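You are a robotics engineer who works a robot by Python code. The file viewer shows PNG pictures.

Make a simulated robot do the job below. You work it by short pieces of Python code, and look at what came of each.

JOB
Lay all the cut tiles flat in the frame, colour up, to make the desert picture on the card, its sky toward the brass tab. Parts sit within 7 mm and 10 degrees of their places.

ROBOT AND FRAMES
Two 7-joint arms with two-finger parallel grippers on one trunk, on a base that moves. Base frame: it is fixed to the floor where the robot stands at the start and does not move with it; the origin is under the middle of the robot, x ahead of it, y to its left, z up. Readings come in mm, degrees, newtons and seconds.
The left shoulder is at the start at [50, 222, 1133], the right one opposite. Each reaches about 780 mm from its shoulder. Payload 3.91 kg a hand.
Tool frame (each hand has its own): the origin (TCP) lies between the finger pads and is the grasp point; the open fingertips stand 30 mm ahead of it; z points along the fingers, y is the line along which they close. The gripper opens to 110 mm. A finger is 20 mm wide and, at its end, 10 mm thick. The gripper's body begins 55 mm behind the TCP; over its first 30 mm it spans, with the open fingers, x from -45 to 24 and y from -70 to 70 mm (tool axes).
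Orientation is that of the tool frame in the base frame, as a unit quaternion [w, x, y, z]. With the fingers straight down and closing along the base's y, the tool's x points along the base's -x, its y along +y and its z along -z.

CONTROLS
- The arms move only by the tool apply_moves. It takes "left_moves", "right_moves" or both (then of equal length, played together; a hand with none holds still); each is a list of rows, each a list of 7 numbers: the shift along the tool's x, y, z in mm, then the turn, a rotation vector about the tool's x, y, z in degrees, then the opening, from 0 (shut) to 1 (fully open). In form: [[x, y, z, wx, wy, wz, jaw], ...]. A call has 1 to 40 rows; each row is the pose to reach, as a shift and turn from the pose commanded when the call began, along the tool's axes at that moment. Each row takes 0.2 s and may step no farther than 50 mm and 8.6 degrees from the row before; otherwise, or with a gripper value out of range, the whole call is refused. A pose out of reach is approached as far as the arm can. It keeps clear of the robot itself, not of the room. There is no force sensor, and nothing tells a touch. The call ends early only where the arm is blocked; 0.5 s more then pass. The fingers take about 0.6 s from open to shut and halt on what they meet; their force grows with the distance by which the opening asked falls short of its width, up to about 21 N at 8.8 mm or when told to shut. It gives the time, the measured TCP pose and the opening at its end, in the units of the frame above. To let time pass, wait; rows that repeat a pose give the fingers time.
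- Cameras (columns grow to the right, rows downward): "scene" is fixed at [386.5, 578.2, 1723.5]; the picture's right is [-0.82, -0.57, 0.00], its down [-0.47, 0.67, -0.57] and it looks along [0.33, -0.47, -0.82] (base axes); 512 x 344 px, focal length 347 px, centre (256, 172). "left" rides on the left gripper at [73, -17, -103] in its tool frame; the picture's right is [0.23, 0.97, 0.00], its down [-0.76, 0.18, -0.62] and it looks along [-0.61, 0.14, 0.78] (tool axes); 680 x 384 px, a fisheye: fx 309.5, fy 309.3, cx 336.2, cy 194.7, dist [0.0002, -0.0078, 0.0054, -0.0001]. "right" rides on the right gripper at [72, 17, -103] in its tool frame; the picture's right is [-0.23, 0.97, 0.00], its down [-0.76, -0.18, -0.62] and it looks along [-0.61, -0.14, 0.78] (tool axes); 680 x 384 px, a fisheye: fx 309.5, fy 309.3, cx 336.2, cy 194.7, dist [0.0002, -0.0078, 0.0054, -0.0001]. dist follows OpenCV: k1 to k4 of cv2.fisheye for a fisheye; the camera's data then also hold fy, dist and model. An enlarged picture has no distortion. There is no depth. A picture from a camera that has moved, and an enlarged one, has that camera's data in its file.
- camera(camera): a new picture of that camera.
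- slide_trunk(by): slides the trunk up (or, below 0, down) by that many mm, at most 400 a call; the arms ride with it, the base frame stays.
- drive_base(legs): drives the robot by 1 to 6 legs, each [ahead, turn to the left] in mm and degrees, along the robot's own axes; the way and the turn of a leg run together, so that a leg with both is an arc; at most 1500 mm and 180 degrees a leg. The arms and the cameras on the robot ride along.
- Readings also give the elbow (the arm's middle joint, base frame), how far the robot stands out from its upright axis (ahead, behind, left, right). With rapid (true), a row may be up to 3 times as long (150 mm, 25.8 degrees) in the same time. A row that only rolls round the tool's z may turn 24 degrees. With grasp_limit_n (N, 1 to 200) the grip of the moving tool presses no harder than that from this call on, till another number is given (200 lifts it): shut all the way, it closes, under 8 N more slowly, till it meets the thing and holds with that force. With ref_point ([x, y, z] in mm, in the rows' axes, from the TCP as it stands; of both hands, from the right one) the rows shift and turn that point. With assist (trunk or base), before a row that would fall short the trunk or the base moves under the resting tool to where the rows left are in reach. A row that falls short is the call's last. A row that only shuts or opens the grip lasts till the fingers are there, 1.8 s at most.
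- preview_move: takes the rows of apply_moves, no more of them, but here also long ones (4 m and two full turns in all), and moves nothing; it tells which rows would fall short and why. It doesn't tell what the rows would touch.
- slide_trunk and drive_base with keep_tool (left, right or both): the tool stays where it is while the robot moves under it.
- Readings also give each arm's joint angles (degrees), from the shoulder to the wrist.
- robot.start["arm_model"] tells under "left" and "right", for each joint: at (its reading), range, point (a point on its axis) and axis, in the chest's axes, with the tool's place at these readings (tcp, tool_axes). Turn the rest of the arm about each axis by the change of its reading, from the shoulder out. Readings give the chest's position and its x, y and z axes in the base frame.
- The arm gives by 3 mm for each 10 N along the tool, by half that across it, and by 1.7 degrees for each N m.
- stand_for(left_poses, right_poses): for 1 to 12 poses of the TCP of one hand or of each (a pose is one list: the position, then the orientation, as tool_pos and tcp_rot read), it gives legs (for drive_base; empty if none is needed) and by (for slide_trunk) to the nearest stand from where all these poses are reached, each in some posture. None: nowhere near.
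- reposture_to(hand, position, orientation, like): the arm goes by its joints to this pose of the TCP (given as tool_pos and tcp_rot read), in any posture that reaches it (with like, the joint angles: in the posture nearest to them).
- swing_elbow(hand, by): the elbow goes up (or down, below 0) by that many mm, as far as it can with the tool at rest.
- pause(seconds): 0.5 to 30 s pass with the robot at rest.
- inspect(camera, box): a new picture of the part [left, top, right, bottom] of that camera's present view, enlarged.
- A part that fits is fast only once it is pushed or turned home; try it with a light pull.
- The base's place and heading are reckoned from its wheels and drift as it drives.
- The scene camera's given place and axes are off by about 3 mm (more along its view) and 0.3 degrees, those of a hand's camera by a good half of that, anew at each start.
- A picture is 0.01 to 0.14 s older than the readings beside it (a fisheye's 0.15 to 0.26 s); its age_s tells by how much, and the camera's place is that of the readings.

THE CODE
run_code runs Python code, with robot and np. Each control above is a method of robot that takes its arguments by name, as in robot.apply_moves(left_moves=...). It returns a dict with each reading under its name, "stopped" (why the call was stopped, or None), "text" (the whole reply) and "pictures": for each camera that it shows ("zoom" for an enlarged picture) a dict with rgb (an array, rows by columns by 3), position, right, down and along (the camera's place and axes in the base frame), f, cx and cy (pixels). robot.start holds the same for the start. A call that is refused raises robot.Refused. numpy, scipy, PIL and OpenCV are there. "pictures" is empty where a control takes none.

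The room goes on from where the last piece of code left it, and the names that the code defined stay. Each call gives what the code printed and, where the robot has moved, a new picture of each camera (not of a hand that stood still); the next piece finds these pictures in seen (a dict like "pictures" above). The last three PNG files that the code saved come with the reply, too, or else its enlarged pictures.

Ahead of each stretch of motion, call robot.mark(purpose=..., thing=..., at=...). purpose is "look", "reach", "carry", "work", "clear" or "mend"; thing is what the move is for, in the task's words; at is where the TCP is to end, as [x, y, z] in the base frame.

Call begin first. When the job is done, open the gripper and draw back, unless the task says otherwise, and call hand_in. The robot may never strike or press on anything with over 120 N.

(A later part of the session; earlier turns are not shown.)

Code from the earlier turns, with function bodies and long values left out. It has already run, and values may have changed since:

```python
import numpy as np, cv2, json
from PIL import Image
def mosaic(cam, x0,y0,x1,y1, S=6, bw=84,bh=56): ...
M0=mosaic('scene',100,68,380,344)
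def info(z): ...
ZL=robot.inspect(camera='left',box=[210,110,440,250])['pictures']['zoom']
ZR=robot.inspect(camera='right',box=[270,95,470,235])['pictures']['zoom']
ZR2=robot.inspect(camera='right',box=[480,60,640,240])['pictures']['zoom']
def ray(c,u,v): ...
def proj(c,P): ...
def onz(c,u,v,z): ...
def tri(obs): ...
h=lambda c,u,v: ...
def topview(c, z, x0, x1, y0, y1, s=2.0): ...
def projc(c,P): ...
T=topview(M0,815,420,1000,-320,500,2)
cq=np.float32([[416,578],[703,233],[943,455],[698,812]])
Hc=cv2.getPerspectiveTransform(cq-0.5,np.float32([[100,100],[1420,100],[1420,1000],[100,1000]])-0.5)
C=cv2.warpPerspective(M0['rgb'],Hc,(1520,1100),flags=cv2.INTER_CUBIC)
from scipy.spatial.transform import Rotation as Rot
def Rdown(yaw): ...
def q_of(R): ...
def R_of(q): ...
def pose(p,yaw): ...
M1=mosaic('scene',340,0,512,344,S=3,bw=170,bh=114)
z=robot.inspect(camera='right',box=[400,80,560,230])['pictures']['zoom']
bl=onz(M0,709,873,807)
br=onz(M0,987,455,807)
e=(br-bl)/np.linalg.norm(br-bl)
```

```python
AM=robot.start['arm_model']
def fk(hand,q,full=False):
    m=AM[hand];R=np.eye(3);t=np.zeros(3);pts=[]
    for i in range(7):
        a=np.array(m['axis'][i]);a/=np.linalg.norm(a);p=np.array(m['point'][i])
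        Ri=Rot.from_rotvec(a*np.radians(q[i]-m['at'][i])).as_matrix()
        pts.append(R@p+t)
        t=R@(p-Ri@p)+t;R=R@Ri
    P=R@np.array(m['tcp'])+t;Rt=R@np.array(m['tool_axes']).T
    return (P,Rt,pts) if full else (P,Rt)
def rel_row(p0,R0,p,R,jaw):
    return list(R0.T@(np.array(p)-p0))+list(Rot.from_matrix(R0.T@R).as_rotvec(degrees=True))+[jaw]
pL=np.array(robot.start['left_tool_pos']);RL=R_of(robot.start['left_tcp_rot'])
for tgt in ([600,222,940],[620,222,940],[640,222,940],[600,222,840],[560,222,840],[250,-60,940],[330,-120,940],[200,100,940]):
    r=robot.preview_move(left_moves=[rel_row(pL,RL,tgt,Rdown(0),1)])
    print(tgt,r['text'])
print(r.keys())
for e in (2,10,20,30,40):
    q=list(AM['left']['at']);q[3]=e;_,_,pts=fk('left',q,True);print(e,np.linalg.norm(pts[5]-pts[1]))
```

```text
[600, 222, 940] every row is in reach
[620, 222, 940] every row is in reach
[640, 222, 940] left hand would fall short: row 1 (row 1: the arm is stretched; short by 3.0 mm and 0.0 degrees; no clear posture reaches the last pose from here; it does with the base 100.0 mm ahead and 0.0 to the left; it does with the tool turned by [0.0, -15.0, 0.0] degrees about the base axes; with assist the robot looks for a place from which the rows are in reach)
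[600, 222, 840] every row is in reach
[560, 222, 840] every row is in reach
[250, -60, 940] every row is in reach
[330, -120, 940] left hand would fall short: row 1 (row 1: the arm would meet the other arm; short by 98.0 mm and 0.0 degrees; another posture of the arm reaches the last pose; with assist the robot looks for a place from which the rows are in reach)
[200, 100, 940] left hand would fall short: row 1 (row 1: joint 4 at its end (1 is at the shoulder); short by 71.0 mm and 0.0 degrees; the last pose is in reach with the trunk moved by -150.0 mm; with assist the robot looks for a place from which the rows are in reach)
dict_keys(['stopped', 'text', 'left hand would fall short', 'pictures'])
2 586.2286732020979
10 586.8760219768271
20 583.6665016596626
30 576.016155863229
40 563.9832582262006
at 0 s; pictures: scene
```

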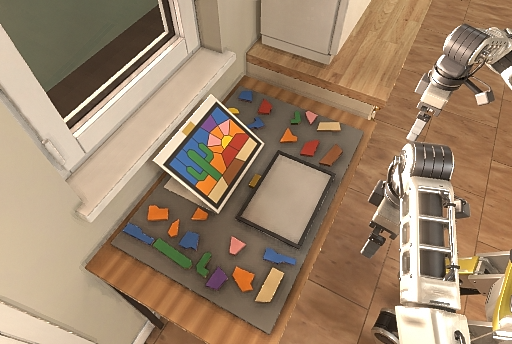

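```python
from scipy.ndimage import map_coordinates, gaussian_filter
from scipy.optimize import least_squares
def samp(img,uv):
    uv=np.asarray(uv,np.float32)-0.5
    sh=uv.shape[:-1]
    o=cv2.remap(img,uv.reshape(-1,uv.shape[-2],2)[...,0].copy(),uv.reshape(-1,uv.shape[-2],2)[...,1].copy(),cv2.INTER_LINEAR,borderMode=cv2.BORDER_REPLICATE)
    return o.reshape(sh+img.shape[2:])
# refine card homography on outer dark border
def rect_card(cq):
    Hc=cv2.getPerspectiveTransform(cq-0.5,np.float32([[100,100],[1420,100],[1420,1000],[100,1000]])-0.5)
    return Hc,cv2.warpPerspective(M0['rgb'],Hc,(1520,1100),flags=cv2.INTER_CUBIC)
Cf=C.astype(np.float32).max(2)
def edge_line(img,p,q,w=8,mode='grad',n=60):
    p=np.array(p,float);q=np.array(q,float);d=(q-p)/np.linalg.norm(q-p);nn=np.array([-d[1],d[0]])
    t=np.linspace(0.15,0.85,n);s=np.arange(-w,w+0.01,0.25)
    base=p+t[:,None]*(q-p)
    pr=samp(img,base[:,None,:]+s[None,:,None]*nn)
    if mode=='grad':
        g=np.abs(np.gradient(gaussian_filter(pr,(0,3)),axis=1))**4;off=(g*s).sum(1)/g.sum(1)
    else:
        lo=pr.min(1,keepdims=True);hi=np.minimum(pr[:,:4].mean(1),pr[:,-4:].mean(1))[:,None]
        g=np.clip((hi+lo)/2-pr,0,None)>0;off=(g*s).sum(1)/np.maximum(g.sum(1),1)
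    a=np.polyfit(t,off,1)
    return p+nn*a[1],q+nn*(a[0]+a[1])
def isect(l1,l2):
    A=np.array([l1[1]-l1[0],l2[0]-l2[1]]).T;t=np.linalg.solve(A,l2[0]-l1[0]);return l1[0]+t[0]*(l1[1]-l1[0])
oc=[(31,32),(1487,33),(1487,1066),(31,1069)]
ls=[edge_line(Cf,oc[i],oc[(i+1)%4]) for i in range(4)]
oc2=np.array([isect(ls[i-1],ls[i]) for i in range(4)]);print(oc2)
src=cv2.perspectiveTransform((oc2-0.5).astype(np.float32)[None],np.linalg.inv(Hc))[0]
Hc2=cv2.getPerspectiveTransform(src,np.float32([[32,32],[1488,32],[1488,1068],[32,1068]])-0.5)
C2=cv2.warpPerspective(M0['rgb'],Hc2,(1520,1100),flags=cv2.INTER_CUBIC);Cf=C2.astype(np.float32).max(2)
ic=[(97,98),(1421,98),(1421,1002),(97,1002)]
ls=[edge_line(Cf,ic[i],ic[(i+1)%4]) for i in range(4)];print(np.round(ls,1))
L_,R_,T_,B_=93.,1427.,93.5,1006.5
V=dict(TL=(L_,T_),TR=(R_,T_),BL=(L_,B_),BR=(R_,B_),a=(246.5,T_),b=(426,T_),c=(677.5,T_),d=(914,T_),e=(1231,T_),
l0=(246.5,317),l1=(194.5,356),l2=(297.5,356),l3=(297.5,541.5),l4=(391,541.5),l5=(391,642.5),l6=(257,642.5),l7=(194.5,581),m=(L_,581),
t0=(426,185.5),t1=(499,185.5),t2=(534,245),t3=(534,825),t4=(391,825),t5=(391,245),
r0=(677.5,237),r1=(627,275),r2=(627,449),r3=(534,449),r4=(534,550.5),r5=(670,550.5),r6=(729.5,490),r7=(729.5,275),
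P1=(729.5,370),P2=(953,263),P3=(1160,291),P4=(R_,381),
s0=(906,611),s1=(931,526),s2=(1001,477),s3=(1095,477),s4=(1165,526),s5=(1190,611),
m0=(811,611),m1=(1018,611),m2=(1284,611),m3=(R_,750),
gL=(L_,825),gR=(R_,825),g0=(671,825),g1=(1068,825),g2=(522,825),g3=(917,825),b0=(454,B_),b1=(998,B_))
CELL=dict(blue1='TL a l0 l1 l7 m',blue2='a b t0 t5 l4 l3 l2 l0',blue3='b c r0 r1 r2 r3 t2 t1 t0',blue4='c d P2 P1 r7 r0',purple='d e P3 P2',blue5='e TR P4 P3',
armL='l0 l2 l3 l4 l5 l6 l7 l1',trunk='t0 t1 t2 t3 t4 t5',armR='r0 r7 r6 r5 r4 r3 r2 r1',
or1='m l7 l6 l5 t4 gL',or2='r4 r5 r6 m0 g0 t3',or3='P1 s1 s0 m0 r6',pink1='P1 P2 s2 s1',or4='P2 P3 s3 s2',pink2='P3 P4 s4 s3',or5='P4 m3 m2 s5 s4',
sun='s0 s1 s2 s3 s4 s5',red1='m0 m1 g1 g0',red2='m1 m2 m3 gR g1',sand1='gL g2 b0 BL',brown='g2 g3 b1 b0',sand2='g3 gR BR b1')
CELL={k:v.split() for k,v in CELL.items()}
V={k:np.array(v,float) for k,v in V.items()}
border=lambda a,b:any(abs(V[a][i]-x)<1e-6 and abs(V[b][i]-x)<1e-6 for i,x in((0,L_),(0,R_),(1,T_),(1,B_)))
cellpx={}
for k,vs in CELL.items():
    ls=[]
    for i in range(len(vs)):
        a,b=vs[i],vs[(i+1)%len(vs)]
        ls.append((V[a],V[b]) if border(a,b) else edge_line(Cf,V[a],V[b],w=11,mode='dark'))
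    cellpx[k]=np.array([isect(ls[i-1],ls[i]) for i in range(len(vs))])
allv={}
for k,vs in CELL.items():
    for v,p in zip(vs,cellpx[k]): allv.setdefault(v,[]).append(p)
for v,ps in allv.items(): print(v,np.mean(ps,0).round(1),np.std(ps,0).round(1),end=' | ')
```

```text
[[  29.25767291   32.0529869 ]
 [1487.17978337   33.01244997]
 [1488.30737571 1065.88110313]
 [  31.53074414 1069.95479855]]
[[[  97.    98.4]
  [1421.    98.9]]

 [[1420.7   98. ]
  [1420.4 1002. ]]

 [[1421.  1002.3]
  [  97.  1001.8]]

 [[  98.7 1002. ]
  [  98.4   98. ]]]
TL [93.  93.5] [0. 0.] | a [247.5  93.5] [0. 0.] | l0 [247.6 316.9] [0.1 0.2] | l1 [196.1 356.8] [0. 0.] | l7 [196.2 579.7] [0.7 0.7] | m [ 93.  580.1] [0. 0.] | b [426.7  93.5] [0. 0.] | t0 [426.6 184.8] [0.1 0.2] | t5 [391.1 245.6] [0.1 0.2] | l4 [390.7 540.4] [0.3 0. ] | l3 [297.9 540.3] [0. 0.] | l2 [298.2 356.7] [0. 0.] | c [677.4  93.5] [0. 0.] | r0 [677.9 236. ] [0.3 0.4] | r1 [626.8 275.2] [0. 0.] | r2 [626.5 448.6] [0. 0.] | r3 [534.3 448.6] [0.1 0. ] | t2 [534.4 246.1] [0.5 0.9] | t1 [498.3 185. ] [0. 0.] | d [913.3  93.5] [0. 0.] | P2 [951.7 261.4] [0.  0.1] | P1 [728.6 366.9] [0.2 0.1] | r7 [729.1 275.9] [0.3 0.3] | e [1230.8   93.5] [0. 0.] | P3 [1159.3  290.5] [0.4 0.2] | TR [1427.    93.5] [0. 0.] | P4 [1427.   377.1] [0. 0.] | l5 [390.8 641.1] [0.4 0. ] | l6 [257.4 640.9] [0. 0.] | t3 [532.6 824.4] [0.1 0.5] | t4 [391.1 824.1] [0.2 0.3] | r6 [727.8 487.4] [0.  0.1] | r5 [667.7 549. ] [0. 0.] | r4 [533.9 549.3] [0.5 0. ] | gL [ 93.  824.5] [0.  0.1] | m0 [811.5 611.3] [0.1 0.2] | g0 [667.6 824.9] [0.1 0.1] | s1 [928.9 526.9] [0.2 0.2] | s0 [903.1 611.3] [0.1 0.2] | s2 [1000.5  476.8] [0.1 0.1] | s3 [1092.4  476.6] [0.2 0.1] | s4 [1164.4  526.8] [0.1 0.1] | m3 [1427.   753.8] [0. 0.] | m2 [1281.5  611.1] [0.3 0.3] |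 s5 [1190.1  611.6] [0.  0.1] | m1 [1016.1  611.3] [0.1 0.5] | g1 [1067.   824.1] [0.  0.1] | gR [1427.   824.3] [0.  0.1] | g2 [523.8 824.4] [0.2 0.5] | b0 [ 452.7 1006.5] [0. 0.] | BL [  93.  1006.5] [0. 0.] | g3 [913.4 824.3] [0.  0.1] | b1 [ 994.6 1006.5] [0. 0.] | BR [1427.  1006.5] [0. 0.] |
at 0 s; pictures: none, as the robot has not moved
```

```python
VP={v:np.mean(ps,0) for v,ps in allv.items()}
def area_cent(P):
    x,y=P.T;x1,y1=np.roll(x,-1),np.roll(y,-1);c=x*y1-x1*y;A=c.sum()/2
    return A,np.array([((x+x1)*c).sum(),((y+y1)*c).sum()])/(6*A)
def inset(P,d):
    A,_=area_cent(P);sg=np.sign(A);ls=[]
    for i in range(len(P)):
        p,q=P[i],P[(i+1)%len(P)];e=(q-p)/np.linalg.norm(q-p);n=sg*np.array([-e[1],e[0]])
        ls.append((p+n*d,q+n*d))
    return np.array([isect(ls[i-1],ls[i]) for i in range(len(P))])
def make_shapes(sx,sy,d):
    SH={};CEN={}
    for k,vs in CELL.items():
        P=np.array([[(VP[v][0]-760)*sx/1334,(550-VP[v][1])*sy/913] for v in vs])
        Q=inset(P,d);c=area_cent(P)[1];SH[k]=Q-c;CEN[k]=c
    return SH,CEN
def r2(th):
    c,s=np.cos(np.radians(th)),np.sin(np.radians(th));return np.array([[c,-s],[s,c]])
def place(P,ps): return P@r2(ps[2]).T+np.array(ps[:2])
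def rigid(A,B):
    A=np.array(A,float);B=np.array(B,float);a=A-A.mean(0);b=B-B.mean(0)
    th=np.degrees(np.arctan2((a[:,0]*b[:,1]-a[:,1]*b[:,0]).sum(),(a*b).sum()))
    t=B.mean(0)-r2(th)@A.mean(0);return np.array([t[0],t[1],th])
SH,CEN=make_shapes(260,180,1.2)
cor=dict(blue1=dict(TL=(108,114),a=(162,106),m=(134,304)),or1=dict(m=(310,122),gL=(237,184),t4=(305,271),l5=(360,227)),
or3=dict(P1=(342,327),s1=(261,386),s0=(237,371),m0=(246,331),r6=(301,316)),or4=dict(P2=(394,384),P3=(467,369),s3=(468,445),s2=(439,457)),
blue4=dict(c=(230,429),d=(318,421),P2=(338,481),P1=(259,531)),trunk=dict(t3=(141,317),t4=(191,317),t0=(182,567),t1=(159,567)),
armL=dict(l0=(291,603),l5=(171,666),l4=(207,665)),purple=dict(d=(140,700),e=(257,691),P3=(236,767),P2=(159,764)),
pink1=dict(P1=(436,645),P2=(442,735),s2=(360,723),s1=(353,692)),or2=dict(r4=(330,873),r6=(263,909),m0=(225,872),g0=(262,782),t3=(310,772)),
sand2=dict(g3=(224,954),gR=(418,933),BR=(426,998),b1=(263,1017)),blue2=dict(a=(431,865),b=(494,846),l4=(527,1012),l3=(498,1022)),
or5=dict(P4=(1175,493),m3=(1317,468),s5=(1278,565),s4=(1251,581)),armR=dict(r0=(1492,433),r4=(1364,466),r3=(1393,442)),
pink2=dict(P3=(1541,577),P4=(1436,583),s4=(1510,495),s3=(1540,504)),red2=dict(m1=(1166,660),m2=(1266,639),m3=(1331,683),gR=(1334,707),g1=(1200,733)),
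sand1=dict(gL=(1511,778),g2=(1413,648),b0=(1488,628),BL=(1566,737)),brown=dict(b1=(1174,795),b0=(1379,814),g2=(1347,877),g3=(1199,866)),
red1=dict(g1=(1315,213),g0=(1460,167),m0=(1433,260),m1=(1354,284)),blue3=dict(b=(1283,238),c=(1240,323),r0=(1190,298),r1=(1191,273),t0=(1256,222)),
blue5=dict(P4=(1386,110),P3=(1350,10),TR=(1473,43)),sun=dict(s5=(1235,105),s4=(1253,76),s3=(1253,46),s2=(1236,15)))
PS={}
for k,c in cor.items():
    A=[SH[k][CELL[k].index(v)] for v in c];B=[(1000-p[1]/2,500-p[0]/2) for p in c.values()]
    PS[k]=rigid(A,B);print(k,PS[k].round(1),np.abs(place(np.array(A),PS[k])-B).max().round(1))
def overlay(c,polys,scale=1,crop=None,col=(0,255,255)):
    im=c['rgb'].copy()
    if scale!=1: im=cv2.resize(im,None,fx=scale,fy=scale,interpolation=cv2.INTER_CUBIC)
    for it in polys:
        P,z=it[0],it[1];cc=it[2] if len(it)>2 else col
        Q=np.concatenate([np.linspace(P[i],P[(i+1)%len(P)],6)[:-1] for i in range(len(P))])
        uv=projc(c,np.c_[Q,np.full(len(Q),z)] if Q.shape[1]==2 else Q)*scale-0.5
        if np.abs(uv).max()<2e4: cv2.polylines(im,[np.int32(np.round(uv*16))],True,cc,1,cv2.LINE_AA,4)
    if crop: im=im[crop[1]*scale:crop[3]*scale,crop[0]*scale:crop[2]*scale]
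    return im
pl=[(place(SH[k],PS[k]),815) for k in PS]
Image.fromarray(overlay(M0,pl,2,(120,800,900,1380))).save('o1.png')
Image.fromarray(overlay(M0,pl,2,(740,110,1480,620))).save('o2.png')
```

```text
blue1 [902.3 428.6 -81.9] 1.6
or1 [ 901.2  349.7 -141.6] 1.6
or3 [826.8 359.3 164.8] 2.1
or4 [795.5 280.  -70.1] 1.1
blue4 [766.8 359.2 -84.4] 1.0
trunk [780.3 415.9  91.1] 0.9
armL [ 690.6  390.4 -175.7] 0.6
purple [636.  400.2 -85.3] 1.1
pink1 [651.6 297.7 158.5] 0.4
or2 [580.4 360.3 101.4] 0.6
sand2 [512.7 333.9 -83.5] 0.6
blue2 [537.9 259.3 -73.7] 0.8
or5 [ 741.9 -123.9   10.2] 1.5
armR [ 765.8 -215.2 -141.4] 0.6
pink2 [ 726.7 -251.2  110.3] 1.1
red2 [ 657.  -123.9  -78.9] 0.7
sand1 [ 650.9 -246.7   36.4] 1.5
brown [ 582.  -137.4   85.1] 0.5
red1 [ 886.8 -195.2  107. ] 1.7
blue3 [ 868.4 -106.2  152.6] 1.6
blue5 [ 979.6 -203.7 -142. ] 1.2
sun [ 976.6 -110.9 -145.6] 1.5
at 0 s; pictures: o1.png, o2.png
```

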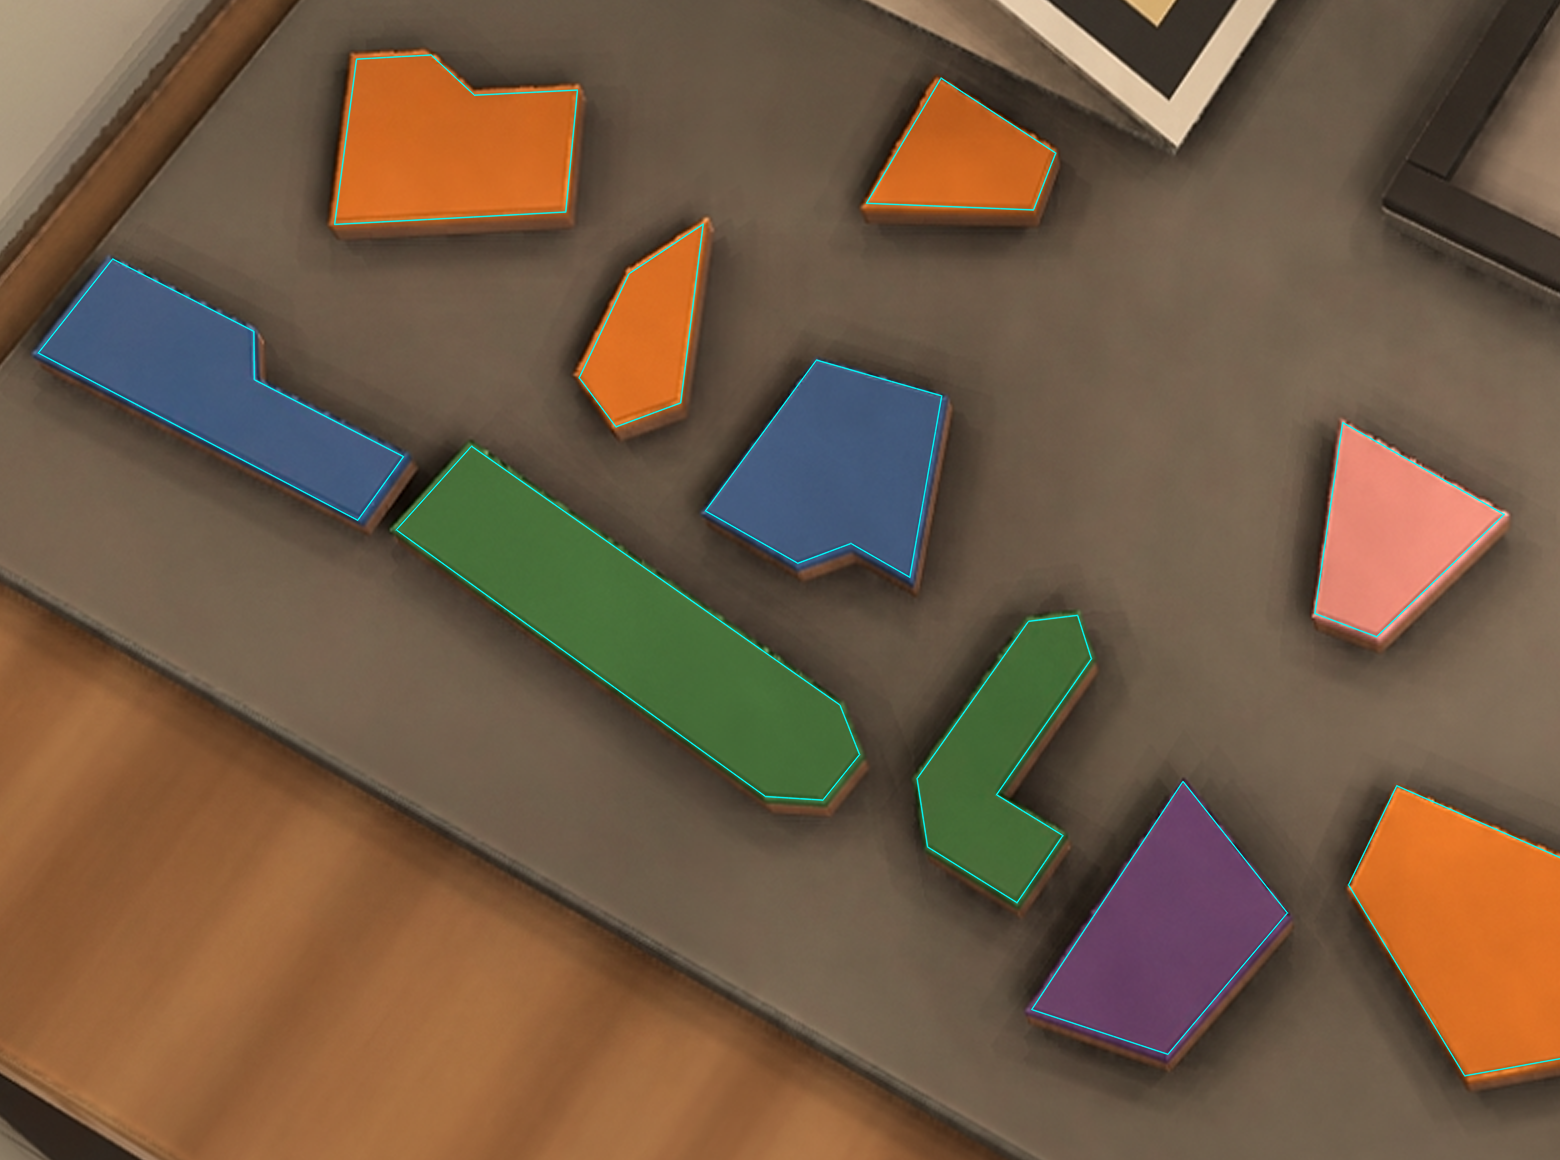

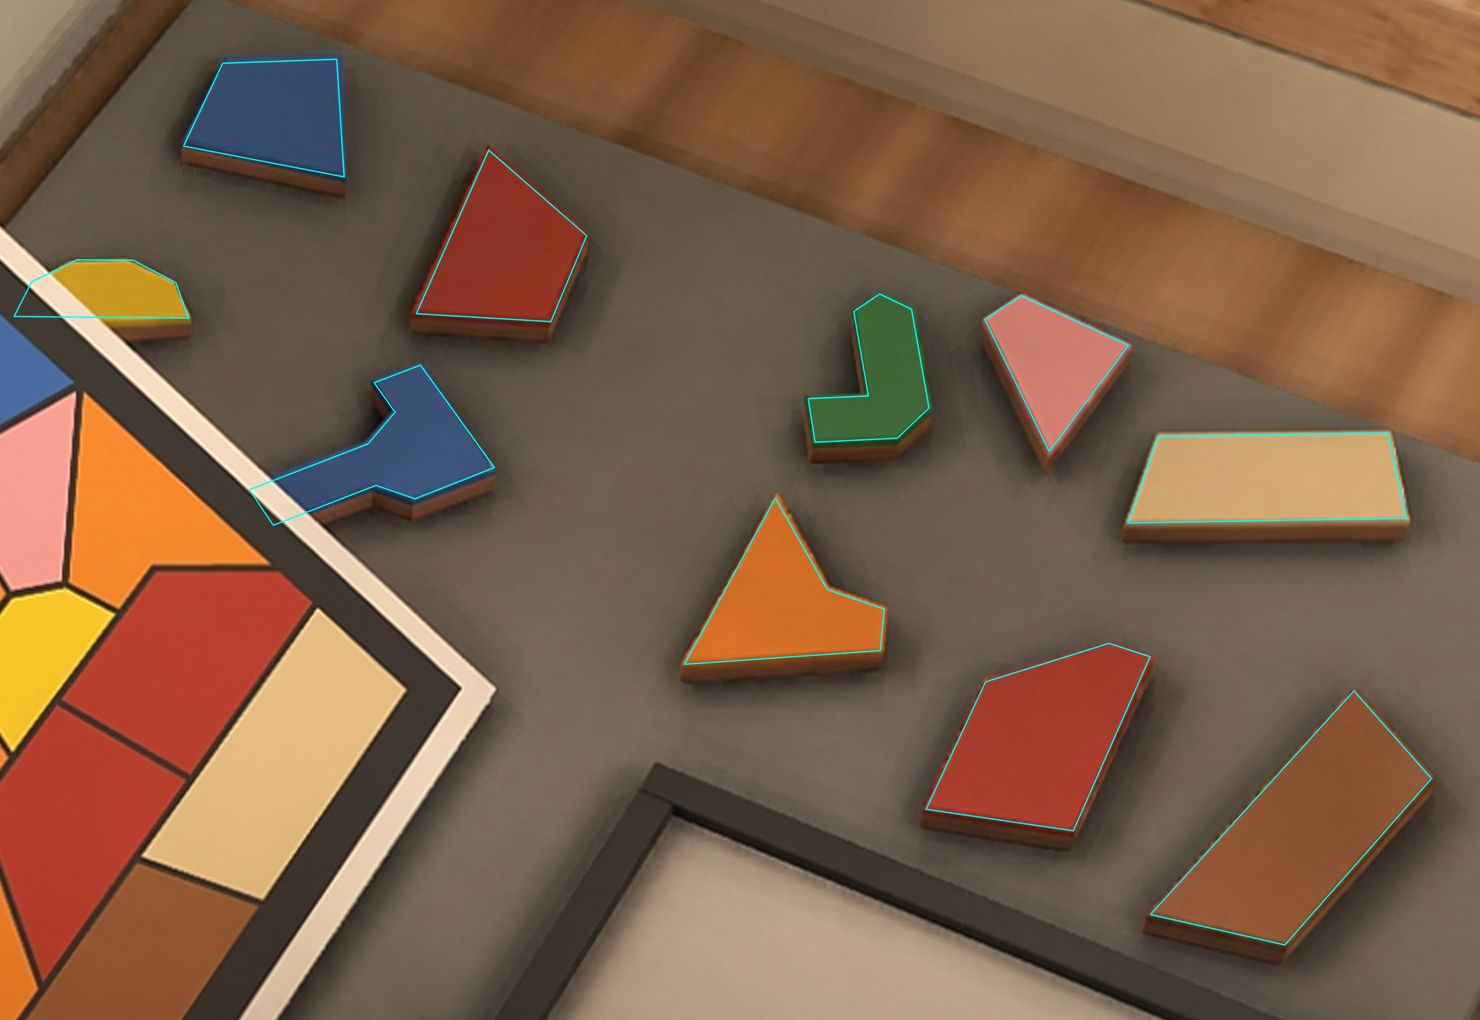

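```python
import time
def hmosaic(hand,box=(90,0,600,270),nx=3,ny=2,F=1000.,lim=(-1.25,1.25,-0.8,0.32)):
    x0,y0,x1,y1=box
    W=int((lim[1]-lim[0])*F);H=int((lim[3]-lim[2])*F);cx=-lim[0]*F;cy=-lim[2]*F
    acc=np.zeros((H,W,3),np.float32);wt=np.zeros((H,W),np.float32)
    xs=np.linspace(x0,x1,nx+1);ys=np.linspace(y0,y1,ny+1)
    for i in range(nx):
        for j in range(ny):
            b=[int(max(0,xs[i]-3)),int(max(0,ys[j]-3)),int(min(680,xs[i+1]+3)),int(min(384,ys[j+1]+3))]
            z=robot.inspect(camera=hand,box=b)['pictures']['zoom']
            k=F/z['f']
            M=np.array([[k,0,cx-0.5-k*(z['cx']-0.5)],[0,k,cy-0.5-k*(z['cy']-0.5)]])
            im=cv2.warpAffine(z['rgb'].astype(np.float32),M,(W,H),flags=cv2.INTER_CUBIC)
            m=np.zeros(z['rgb'].shape[:2],np.uint8);m[3:-3,3:-3]=1
            m=cv2.warpAffine((cv2.distanceTransform(m,cv2.DIST_L2,3)*(z['f']/1000)**4).astype(np.float32),M,(W,H))
            acc+=im*m[...,None];wt+=m
    c={k:z[k] for k in('position','right','down','along')}
    c.update(rgb=(acc/np.maximum(wt,1e-6)[...,None]).clip(0,255).astype(np.uint8),f=F,cx=cx,cy=cy,valid=wt>0,hand=hand)
    return c
t0=time.time()
HL0=hmosaic('left');HR0=hmosaic('right');print(time.time()-t0)
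ST=dict(robot.start)
def fingerpolys(p,R,op):
    out=[]
    for s in(-1,1):
        Q=np.array([[-10,s*op/2,30],[10,s*op/2,30],[10,s*op/2,-20],[-10,s*op/2,-20]],float)
        out.append((Q@R.T+p,0))
    return out
for hn,c in(('left',HL0),('right',HR0)):
    p=np.array(ST[hn+'_tool_pos']);R=R_of(ST[hn+'_tcp_rot'])
    print(hn,R.T@(c['position']-p),(R.T@np.c_[c['right'],c['down'],c['along']]).T.round(4))
    Image.fromarray(overlay(c,fingerpolys(p,R,ST[hn+'_opening']))).save(hn+'0.png')
```

```text
38.16784143447876
left [  73.52470555  -15.45277529 -103.24722471] [[ 2.271e-01  9.739e-01 -5.000e-04]
 [-7.626e-01  1.775e-01 -6.220e-01]
 [-6.057e-01  1.417e-01  7.829e-01]]
right [  72.8   17.7 -104.2] [[-0.2294  0.9733  0.    ]
 [-0.7616 -0.1795 -0.6227]
 [-0.6061 -0.1428  0.7826]]
at 0 s; pictures: none, as the robot has not moved
```

```python
import os
print(os.cpu_count(), os.listdir('.'))
for hn in('left','right'):
    im=Image.open(hn+'0.png');im.crop((500,250,2100,1120)).save('v_'+hn+'.png')
print(robot.start['text'])
t0=time.time();z=robot.inspect(camera='left',box=[260,60,440,240]);print(time.time()-t0,z.keys(),z['text'])
t0=time.time();z=robot.camera(camera='left');print(time.time()-t0,z.keys(),z['text'],info(z['pictures']['left']))
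```

```text
2 ['now.json', '.link', 'left0.png', 'm0.png', 'zr2.png', '.new', 'top.png', '.mark', 'f2.png', 'cardr.png', '.shown', 'm1.png', 'o1.png', 'right0.png', 'card.png', 'printed.txt', 'zr.png', 'o2.png', 'pics', 'f1.png', 'zl.png']
t: 0.0
left_tool_pos: [351.7, 198.8, 1133.2]
left_tcp_rot: [0.001, -0.001, 1.0, 0.0]
left_opening: 110.3
left_joint angles: [126.6, 51.3, -95.2, 112.9, 120.4, -102.3, 64.1]
left_elbow: [213.3, 444.1, 1252.1]
right_tool_pos: [384.4, -121.0, 1132.5]
right_tcp_rot: [0.0, 0.0, 1.0, 0.0]
right_opening: 109.8
right_joint angles: [102.8, 32.8, -68.7, 102.4, -71.9, 114.5, -104.3]
right_elbow: [302.5, -367.5, 1200.3]
trunk travel left (down, up): [-375.0, 107.0]
robot x, y, heading: [0.4, -0.2, -0.0]
stands out: [430.0, 293.0, 504.0, 435.0]
chest position: [0.7, 0.8, 1132.8]
chest axes: [[1.0, 0.0, 0.0], [0.0, 1.0, 0.0], [0.0, 0.0, 1.0]]
2.0511553287506104 dict_keys(['stopped', 'text', '3.42 times; it has an f, cx and cy of its own', 'pictures']) 3.42 times; it has an f, cx and cy of its own
2.163090944290161 dict_keys(['stopped', 'text', 'taken', 'pictures']) taken {'position': [278.0, 183.2, 1236.3], 'right': [-0.229, 0.9734, 0.0], 'down': [0.761, 0.179, 0.6235], 'along': [0.607, 0.1429, -0.7817], 'f': 309.5, 'cx': 336.2, 'cy': 194.7, 'fy': 309.3, 'dist': [0.0002, -0.0078, 0.0054, -0.0001], 'model': 'fisheye', 'age_s': 0.191}
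at 0 s; pictures: v_left.png, v_right.png
```

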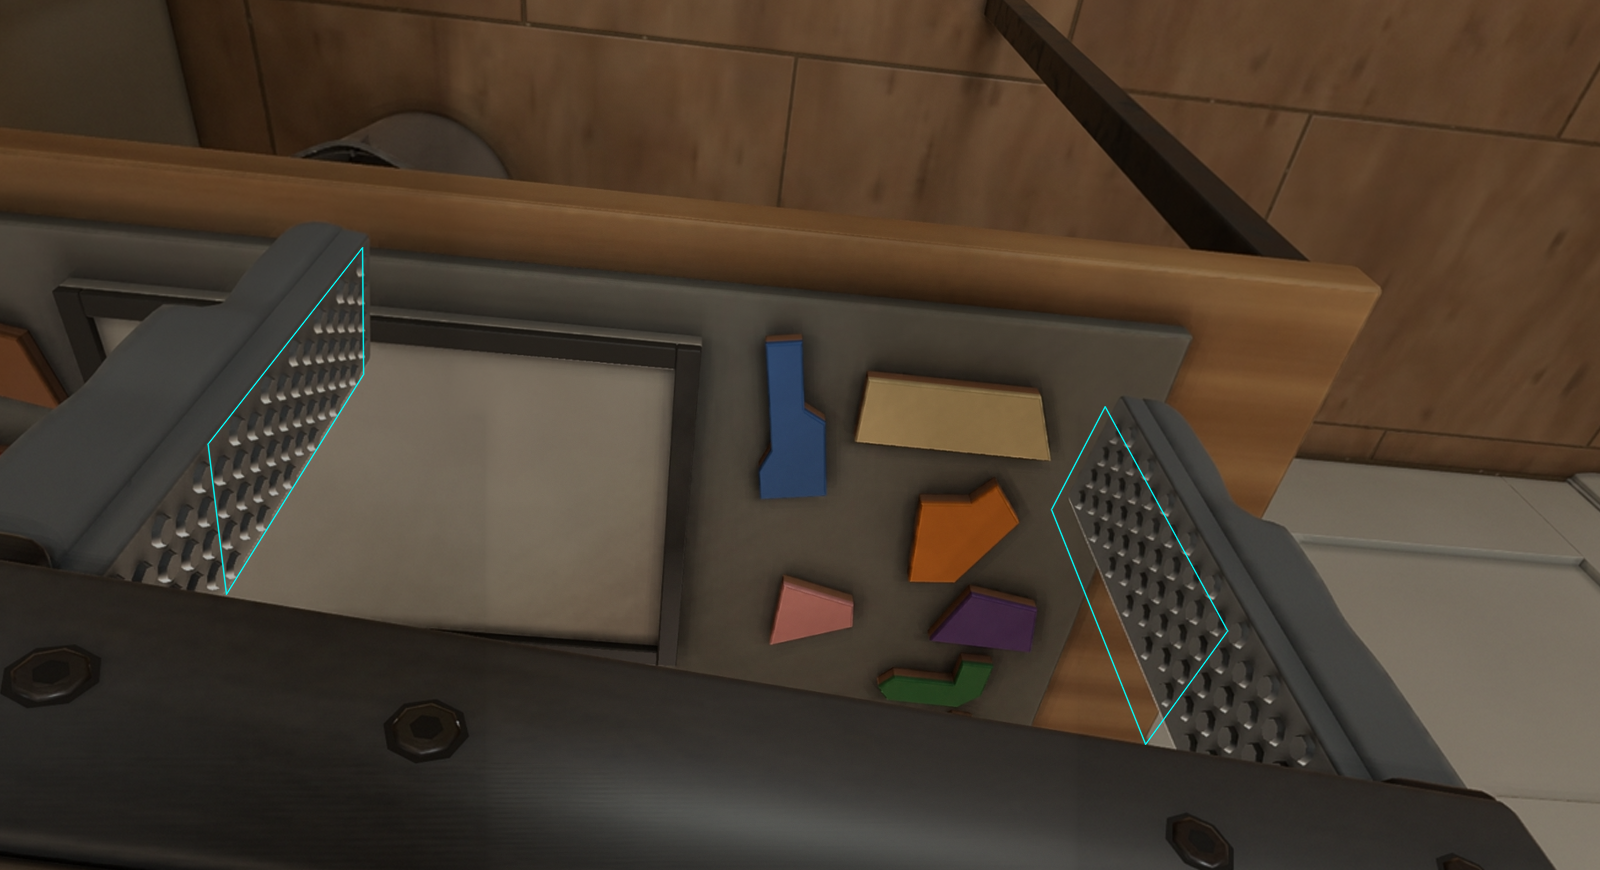

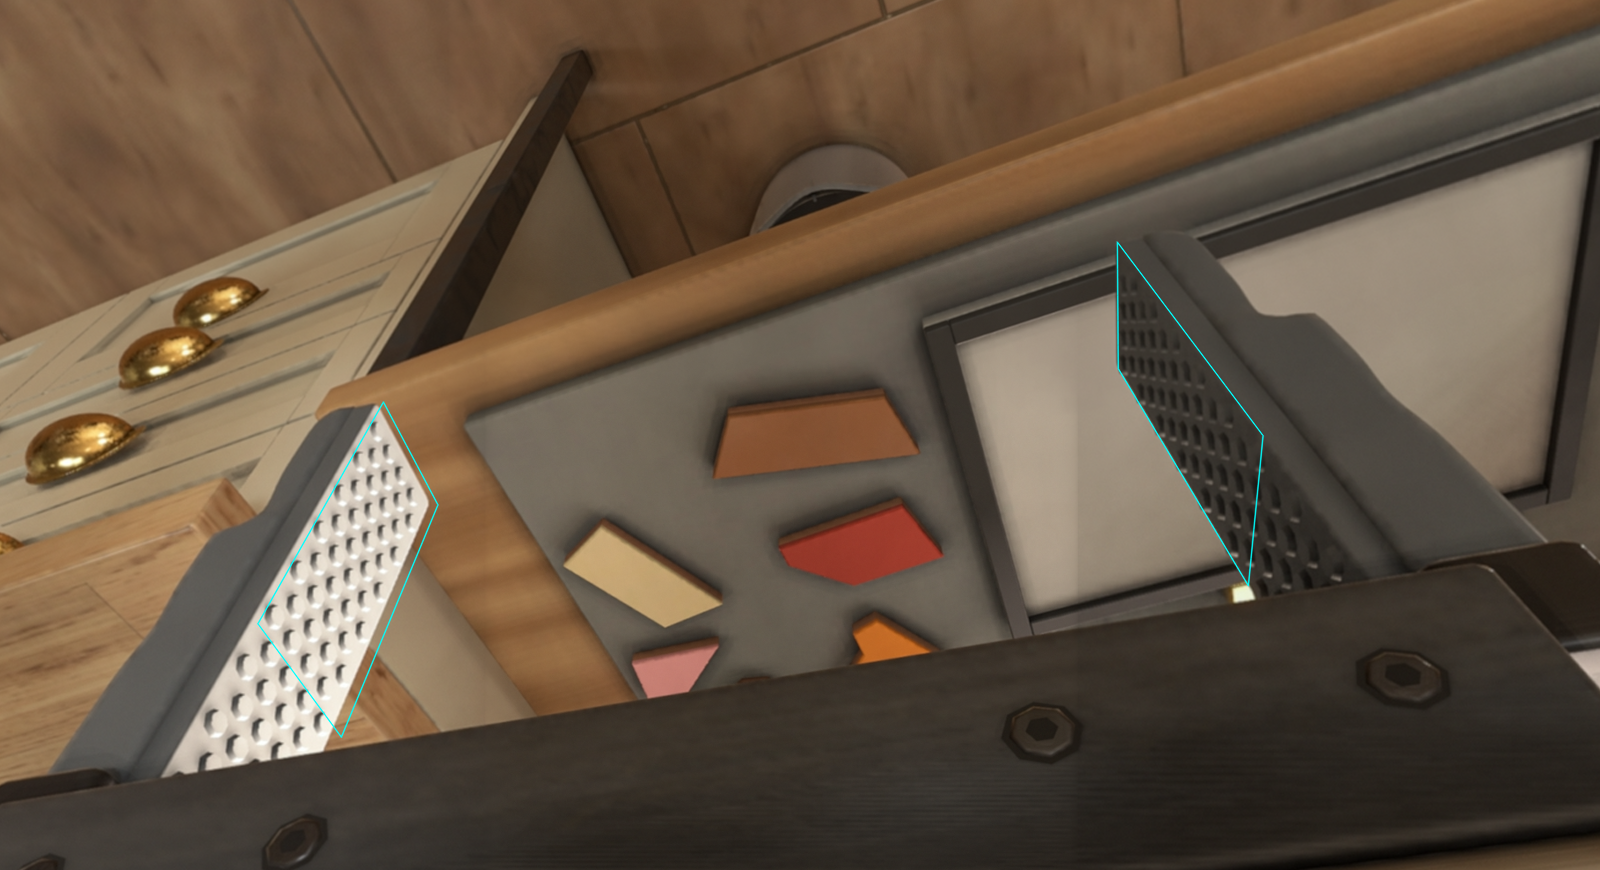

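```python
FT={}
for hn,bx in (('left',[[185,90,249,154],[415,138,479,202]]),('right',[[195,138,259,202],[425,90,489,154]])):
    ims=[]
    for i,b in enumerate(bx):
        z=robot.inspect(camera=hn,box=b)['pictures']['zoom'];FT[hn,i]=z;ims.append(z['rgb']);print(hn,i,z['f'],z['cx'],z['cy'])
    im=np.concatenate(ims,1).astype(np.float32)
    Image.fromarray((255*(im/255)**0.7).astype(np.uint8)).save('ft_'+hn+'.png')
```

```text
left 0 2536.7 1414.3 1000.6
left 1 2536.7 -629.1 561.4
right 0 2536.7 1293.6 560.9
right 1 2536.7 -750.4 1002.3
at 0 s; pictures: ft_left.png, ft_right.png
```

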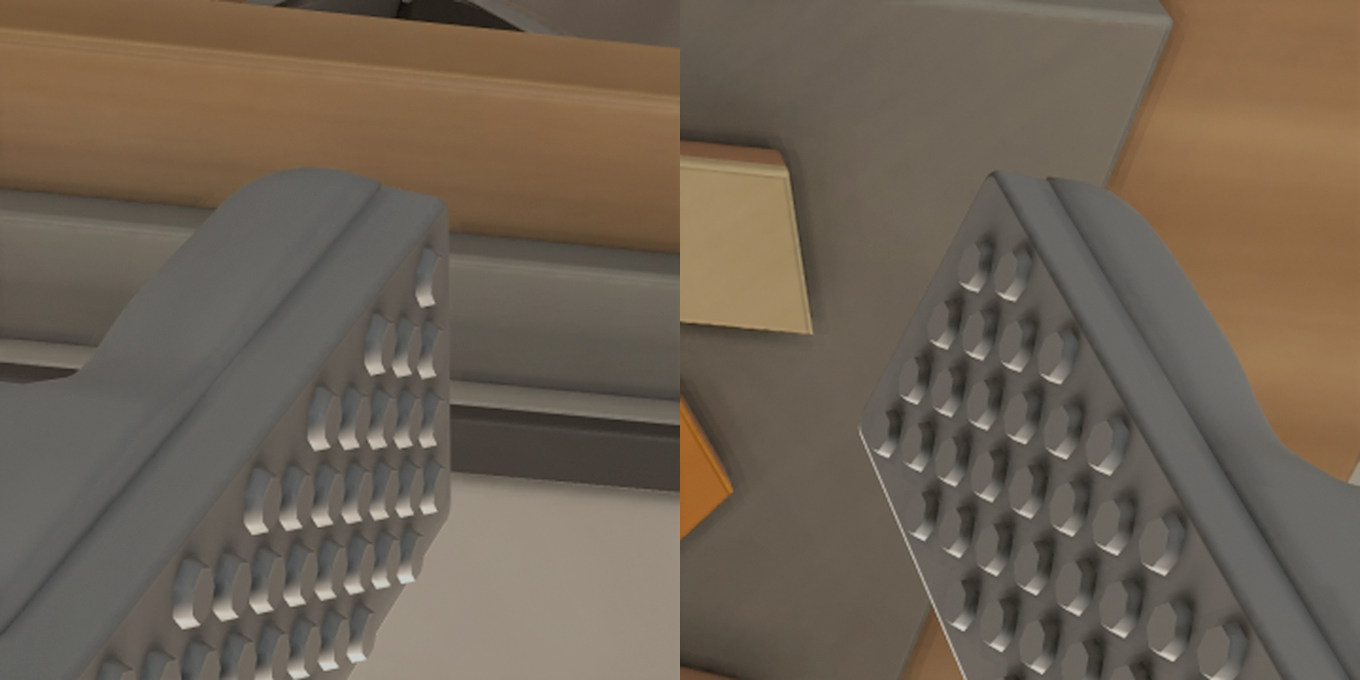

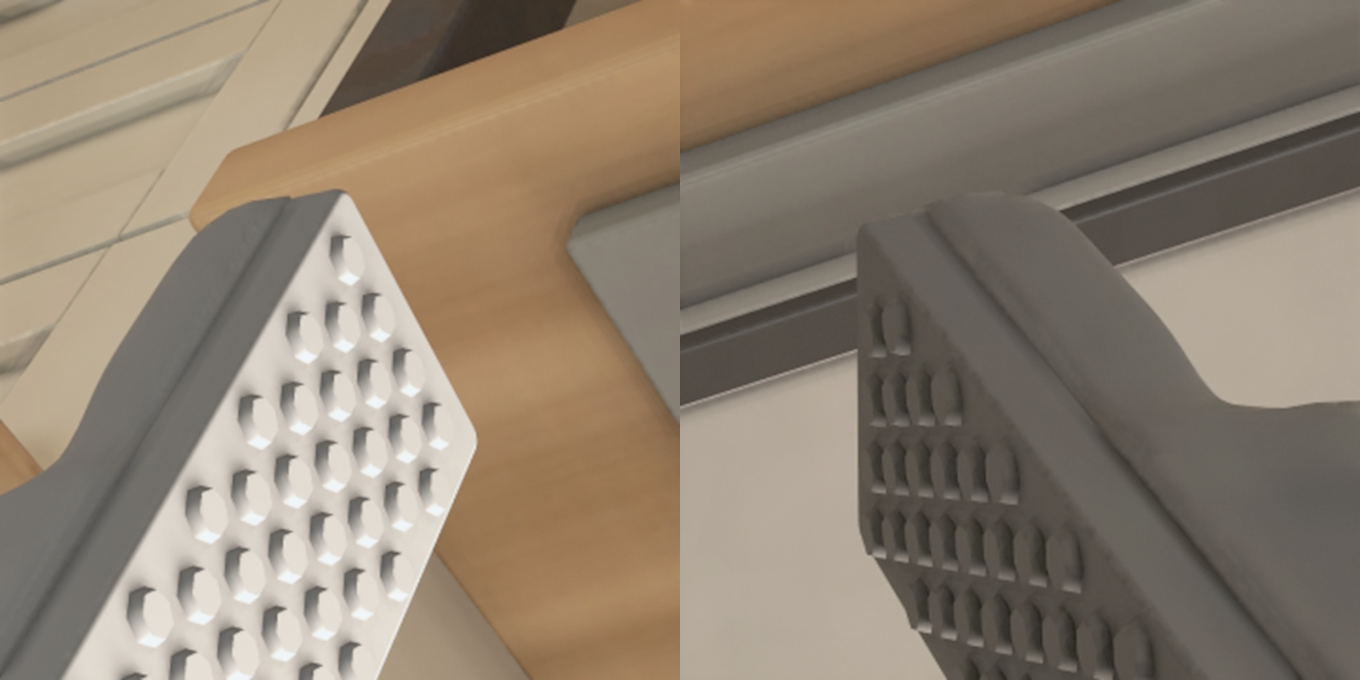

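```python
def orth(M):
    U,_,Vt=np.linalg.svd(M);return U@Vt
RC0={'left':orth(np.array([[0.229,0.9734,0],[-0.7615,0.1792,-0.6230],[-0.6064,0.1427,0.7822]]).T),
     'right':orth(np.array([[-0.229,0.9734,0],[-0.7615,-0.1792,-0.6230],[-0.6064,-0.1427,0.7822]]).T)}
TC0={'left':np.array([73.,-17,-103]),'right':np.array([72.,17,-103])}
fobs=[('left',FT['left',0],(10,-1,110),(449,199)),('left',FT['left',0],(-10,-1,110),(451,516)),
('left',FT['left',1],(10,1,110),(313,169)),('left',FT['left',1],(-10,1,110),(178,430)),
('right',FT['right',0],(10,-1,110),(344,187)),('right',FT['right',0],(-10,-1,110),(479,439)),
('right',FT['right',1],(10,1,110),(177,231)),('right',FT['right',1],(-10,1,110),(178,540))]
def fres(x,pri=True):
    r=[]
    for hn,c,(a,s,op),uv in fobs:
        o=0 if hn=='left' else 6
        t=TC0[hn]+x[o:o+3];R=Rot.from_rotvec(x[o+3:o+6],degrees=True).as_matrix()@RC0[hn]
        P=R.T@(np.array([a*(1+x[13]),s*(op/2+x[12]),30])-t)
        r+=list((np.array([c['cx'],c['cy']])+c['f']*P[:2]/P[2]-uv)/2.0)
    if pri: r+=list(x[0:3]/1.5)+list(x[6:9]/1.5)+list(x[3:6]/0.2)+list(x[9:12]/0.2)+[(x[12]-0.6)/0.4,x[13]/0.02]
    return np.array(r)
s=least_squares(fres,np.zeros(14));print(s.x.round(2),(fres(s.x,False)*2).round(1))
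print(np.sqrt(np.diag(np.linalg.inv(s.jac.T@s.jac))).round(2))
```

```text
[-1.69  0.26 -0.23 -0.02 -0.04  0.15  1.04  1.37 -1.49  0.07 -0.04 -0.25
  0.53 -0.03] [ 0.3 -0.6 -0.2  0.5  0.6  1.7 -0.7 -1.5  0.4 -0.1 -0.2  1.1  0.  -1.4
 -0.1  0.6]
[0.55 0.54 0.7  0.16 0.18 0.1  0.56 0.54 0.71 0.16 0.18 0.1  0.27 0.01]
at 0 s; pictures: none, as the robot has not moved
```

```python
MT={'left':TC0['left']+s.x[0:3],'right':TC0['right']+s.x[6:9]}
MR={'left':Rot.from_rotvec(s.x[3:6],degrees=True).as_matrix()@RC0['left'],'right':Rot.from_rotvec(s.x[9:12],degrees=True).as_matrix()@RC0['right']}
SX,SY=260.,180.
def px2loc(k,p): return np.array([(p[0]-760)*SX/1334,(550-p[1])*SY/913])-CEN[k]
def dense(P,st=0.5):
    return np.concatenate([np.linspace(P[i],P[(i+1)%len(P)],max(2,int(np.linalg.norm(P[i]-P[(i+1)%len(P)])/st)+1)) for i in range(len(P))])
def sdist(pts,P):
    # signed distance of points to polygon (+ outside)
    a=P;b=np.roll(P,-1,0);e=b-a
    w=pts[:,None,:]-a[None];t=np.clip((w*e).sum(2)/(e*e).sum(1),0,1)
    d=np.linalg.norm(w-t[...,None]*e,axis=2).min(1)
    c=((a[None,:,1]>pts[:,None,1])!=(b[None,:,1]>pts[:,None,1]))&(pts[:,None,0]<a[None,:,0]+(pts[:,None,1]-a[None,:,1])*e[None,:,0]/np.where(e[None,:,1]==0,1e-12,e[None,:,1]))
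    return np.where(c.sum(1)%2==1,-d,d)
def pdist(P,Q): return min(sdist(dense(P,1.0),Q).min(),sdist(Q,P).min())
def mkgrasp(k,phi,pt):
    n=np.array([np.cos(np.radians(phi)),np.sin(np.radians(phi))]);t=np.array([n[1],-n[0]])
    D=dense(SH[k],0.1);m=np.abs((D-pt)@t)<=10
    lo,hi=(D[m]@n).min(),(D[m]@n).max()
    c=t*(pt@t)+n*(lo+hi)/2
    return dict(phi=phi,c=c,w=hi-lo)
def eg(k,a,b,tpx):
    A=px2loc(k,VP[a]);B=px2loc(k,VP[b]);e=(B-A)/np.linalg.norm(B-A)
    return mkgrasp(k,(np.degrees(np.arctan2(e[1],e[0]))+90)%180,A+e*tpx*0.196)
def all_grasps():
    G={}
    for k in('sand1','sand2','brown','red1','red2','sun'): G[k]=mkgrasp(k,90,np.zeros(2))
    G['or2']=mkgrasp('or2',90,px2loc('or2',(603,600)))
    G['trunk']=mkgrasp('trunk',0,np.zeros(2))
    for k,y in(('or1',725),('armL',455),('armR',368),('blue1',415),('blue2',322),('blue3',345),('blue5',266),('or5',535)): G[k]=mkgrasp(k,0,px2loc(k,(0,y)))
    G['purple']=mkgrasp('purple',90,px2loc('purple',(1126,0)))
    G['blue4']=eg('blue4','d','P2',86);G['or4']=eg('or4','P2','P3',95);G['pink1']=eg('pink1','P1','P2',125)
    G['pink2']=eg('pink2','P3','P4',90);G['or3']=eg('or3','P1','s1',190)
    return G
G=all_grasps()
def fingers2d(c,yaw,op,th=10):
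    out=[]
    for sg in(-1,1):
        Q=np.array([[-10,sg*op/2],[10,sg*op/2],[10,sg*(op/2+th)],[-10,sg*(op/2+th)]],float)
        out.append(place(Q,(c[0],c[1],yaw)))
    return out
wrap=lambda a:(a+180)%360-180
FP=np.array([620.5,76.5,-82.9])
def tgt_pose(k): return np.r_[place(CEN[k][None],FP)[0],FP[2]]
def grip_of(k,ps): return place(G[k]['c'][None],ps)[0],ps[2]+G[k]['phi']-90
frame_out=place(np.array([[-144,-103],[144,-103],[144,103],[-144,103.]]),FP)
uv=lambda p:r2(-7.1)@np.array(p[:2])
for k in PS:
    c,y=grip_of(k,PS[k]);c2,y2=grip_of(k,tgt_pose(k))
    F=fingers2d(c,y,G[k]['w']+12)
    cl=sorted([(round(min(pdist(f,place(SH[j],PS[j])) for f in F),1),j) for j in PS if j!=k]+[(round(min(pdist(f,frame_out) for f in F),1),'frame')])[:2]
    print(k,'w %.1f off %.1f'%(G[k]['w'],np.linalg.norm(G[k]['c'])),'pick uv',uv(c).round(),'yaw %.0f'%wrap(y),'place',uv(c2).round(),'yaw %.0f'%wrap(y2),'turn %.0f'%wrap(y2-y),cl)
```

```text
blue1 w 17.7 off 20.4 pick uv [928. 316.] yaw -172 place [652. 119.] yaw -173 turn -1 [(np.float64(27.7), 'or1'), (np.float64(31.8), 'trunk')]
or1 w 55.7 off 2.6 pick uv [935. 236.] yaw 128 place [591. 100.] yaw -173 turn 59 [(np.float64(21.3), 'or3'), (np.float64(31.0), 'blue1')]
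or3 w 24.8 off 6.3 pick uv [864. 261.] yaw 126 place [627. -15.] yaw -122 turn 112 [(np.float64(8.7), 'blue4'), (np.float64(14.3), 'trunk')]
or4 w 38.2 off 4.5 pick uv [821. 183.] yaw -78 place [659. -54.] yaw -91 turn -13 [(np.float64(32.7), 'or3'), (np.float64(44.5), 'blue4')]
blue4 w 48.5 off 0.2 pick uv [805. 262.] yaw -162 place [693. -10.] yaw -160 turn 2 [(np.float64(2.3), 'trunk'), (np.float64(27.8), 'or4')]
trunk w 25.4 off 0.0 pick uv [826. 316.] yaw 1 place [633.  57.] yaw -173 turn -174 [(np.float64(2.4), 'blue4'), (np.float64(25.1), 'or3')]
armL w 17.5 off 11.3 pick uv [738. 292.] yaw 94 place [644.  99.] yaw -173 turn 93 [(np.float64(12.7), 'trunk'), (np.float64(14.1), 'blue4')]
purple w 36.3 off 11.5 pick uv [678. 307.] yaw -85 place [696. -72.] yaw -83 turn 2 [(np.float64(0.1), 'armL'), (np.float64(3.4), 'or2')]
pink1 w 42.8 off 4.5 pick uv [685. 219.] yaw -176 place [651. -27.] yaw -57 turn 119 [(np.float64(27.1), 'or2'), (np.float64(32.0), 'purple')]
or2 w 52.0 off 10.1 pick uv [625. 277.] yaw 101 place [598.  30.] yaw -83 turn 176 [(np.float64(8.7), 'purple'), (np.float64(16.3), 'sand2')]
sand2 w 33.5 off 0.5 pick uv [550. 268.] yaw -83 place [553. -85.] yaw -83 turn 1 [(np.float64(16.8), 'or2'), (np.float64(47.5), 'blue2')]
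blue2 w 25.6 off 8.2 pick uv [558. 192.] yaw -164 place [670.  85.] yaw -173 turn -9 [(np.float64(0.3), 'sand2'), (np.float64(19.3), 'frame')]
or5 w 48.5 off 7.7 pick uv [ 714. -212.] yaw -80 place [ 628. -105.] yaw -173 turn -93 [(np.float64(15.1), 'red2'), (np.float64(56.3), 'armR')]
armR w 17.5 off 11.4 pick uv [ 734. -320.] yaw 129 place [661.  15.] yaw -173 turn 58 [(np.float64(5.8), 'pink2'), (np.float64(48.5), 'or5')]
pink2 w 41.4 off 4.9 pick uv [ 694. -341.] yaw 92 place [650. -89.] yaw -101 turn 167 [(np.float64(1.2), 'armR'), (np.float64(8.5), 'sand1')]
red2 w 39.6 off 1.2 pick uv [ 638. -204.] yaw -79 place [592. -89.] yaw -83 turn -4 [(np.float64(15.2), 'or5'), (np.float64(21.8), 'brown')]
sand1 w 33.5 off 0.5 pick uv [ 616. -326.] yaw 36 place [553.  91.] yaw -83 turn -119 [(np.float64(32.4), 'pink2'), (np.float64(48.1), 'red2')]
brown w 33.5 off 1.0 pick uv [ 560. -208.] yaw 85 place [553.   7.] yaw -83 turn -168 [(np.float64(24.3), 'red2'), (np.float64(46.7), 'frame')]
red1 w 39.7 off 2.3 pick uv [ 854. -304.] yaw 107 place [592. -26.] yaw -83 turn 170 [(np.float64(23.8), 'blue5'), (np.float64(45.4), 'blue3')]
blue3 w 15.6 off 22.9 pick uv [ 860. -193.] yaw 63 place [666.  34.] yaw -173 turn 124 [(np.float64(53.1), 'red1'), (np.float64(54.6), 'sun')]
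blue5 w 49.4 off 9.7 pick uv [ 946. -314.] yaw 128 place [ 681. -105.] yaw -173 turn 59 [(np.float64(27.8), 'red1'), (np.float64(43.0), 'sun')]
sun w 24.2 off 1.7 pick uv [ 956. -232.] yaw -146 place [626. -57.] yaw -83 turn 63 [(np.float64(35.9), 'blue5'), (np.float64(64.6), 'blue3')]
at 0 s; pictures: none, as the robot has not moved
```

```python
robot.mark(purpose='reach',thing='the cut tiles on the table',at=[555,232,1133])
ST=robot.drive_base(legs=[[230,7.1]]);print(ST['text'])
```

```text
t: 2.0
left_tool_pos: [547.4, 257.4, 1133.4]
left_tcp_rot: [0.0, -0.063, 0.998, 0.0]
left_opening: 110.3
left_joint angles: [126.6, 51.3, -95.2, 113.0, 120.4, -102.3, 64.1]
left_elbow: [378.5, 481.5, 1251.3]
right_tool_pos: [619.8, -55.7, 1132.9]
right_tcp_rot: [-0.001, -0.061, 0.998, 0.0]
right_opening: 109.8
right_joint angles: [102.8, 32.8, -68.7, 102.4, -71.9, 114.5, -104.3]
right_elbow: [569.1, -312.2, 1198.0]
trunk travel left (down, up): [-375.0, 107.0]
robot x, y, heading: [222.7, 17.1, 7.0]
stands out: [430.0, 293.0, 504.0, 435.0]
chest position: [223.9, 16.7, 1133.0]
chest axes: [[0.9924, 0.1229, -0.0002], [-0.1229, 0.9924, 0.0], [0.0002, 0.0, 1.0]]
at 2 s; pictures: scene, right, left
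```

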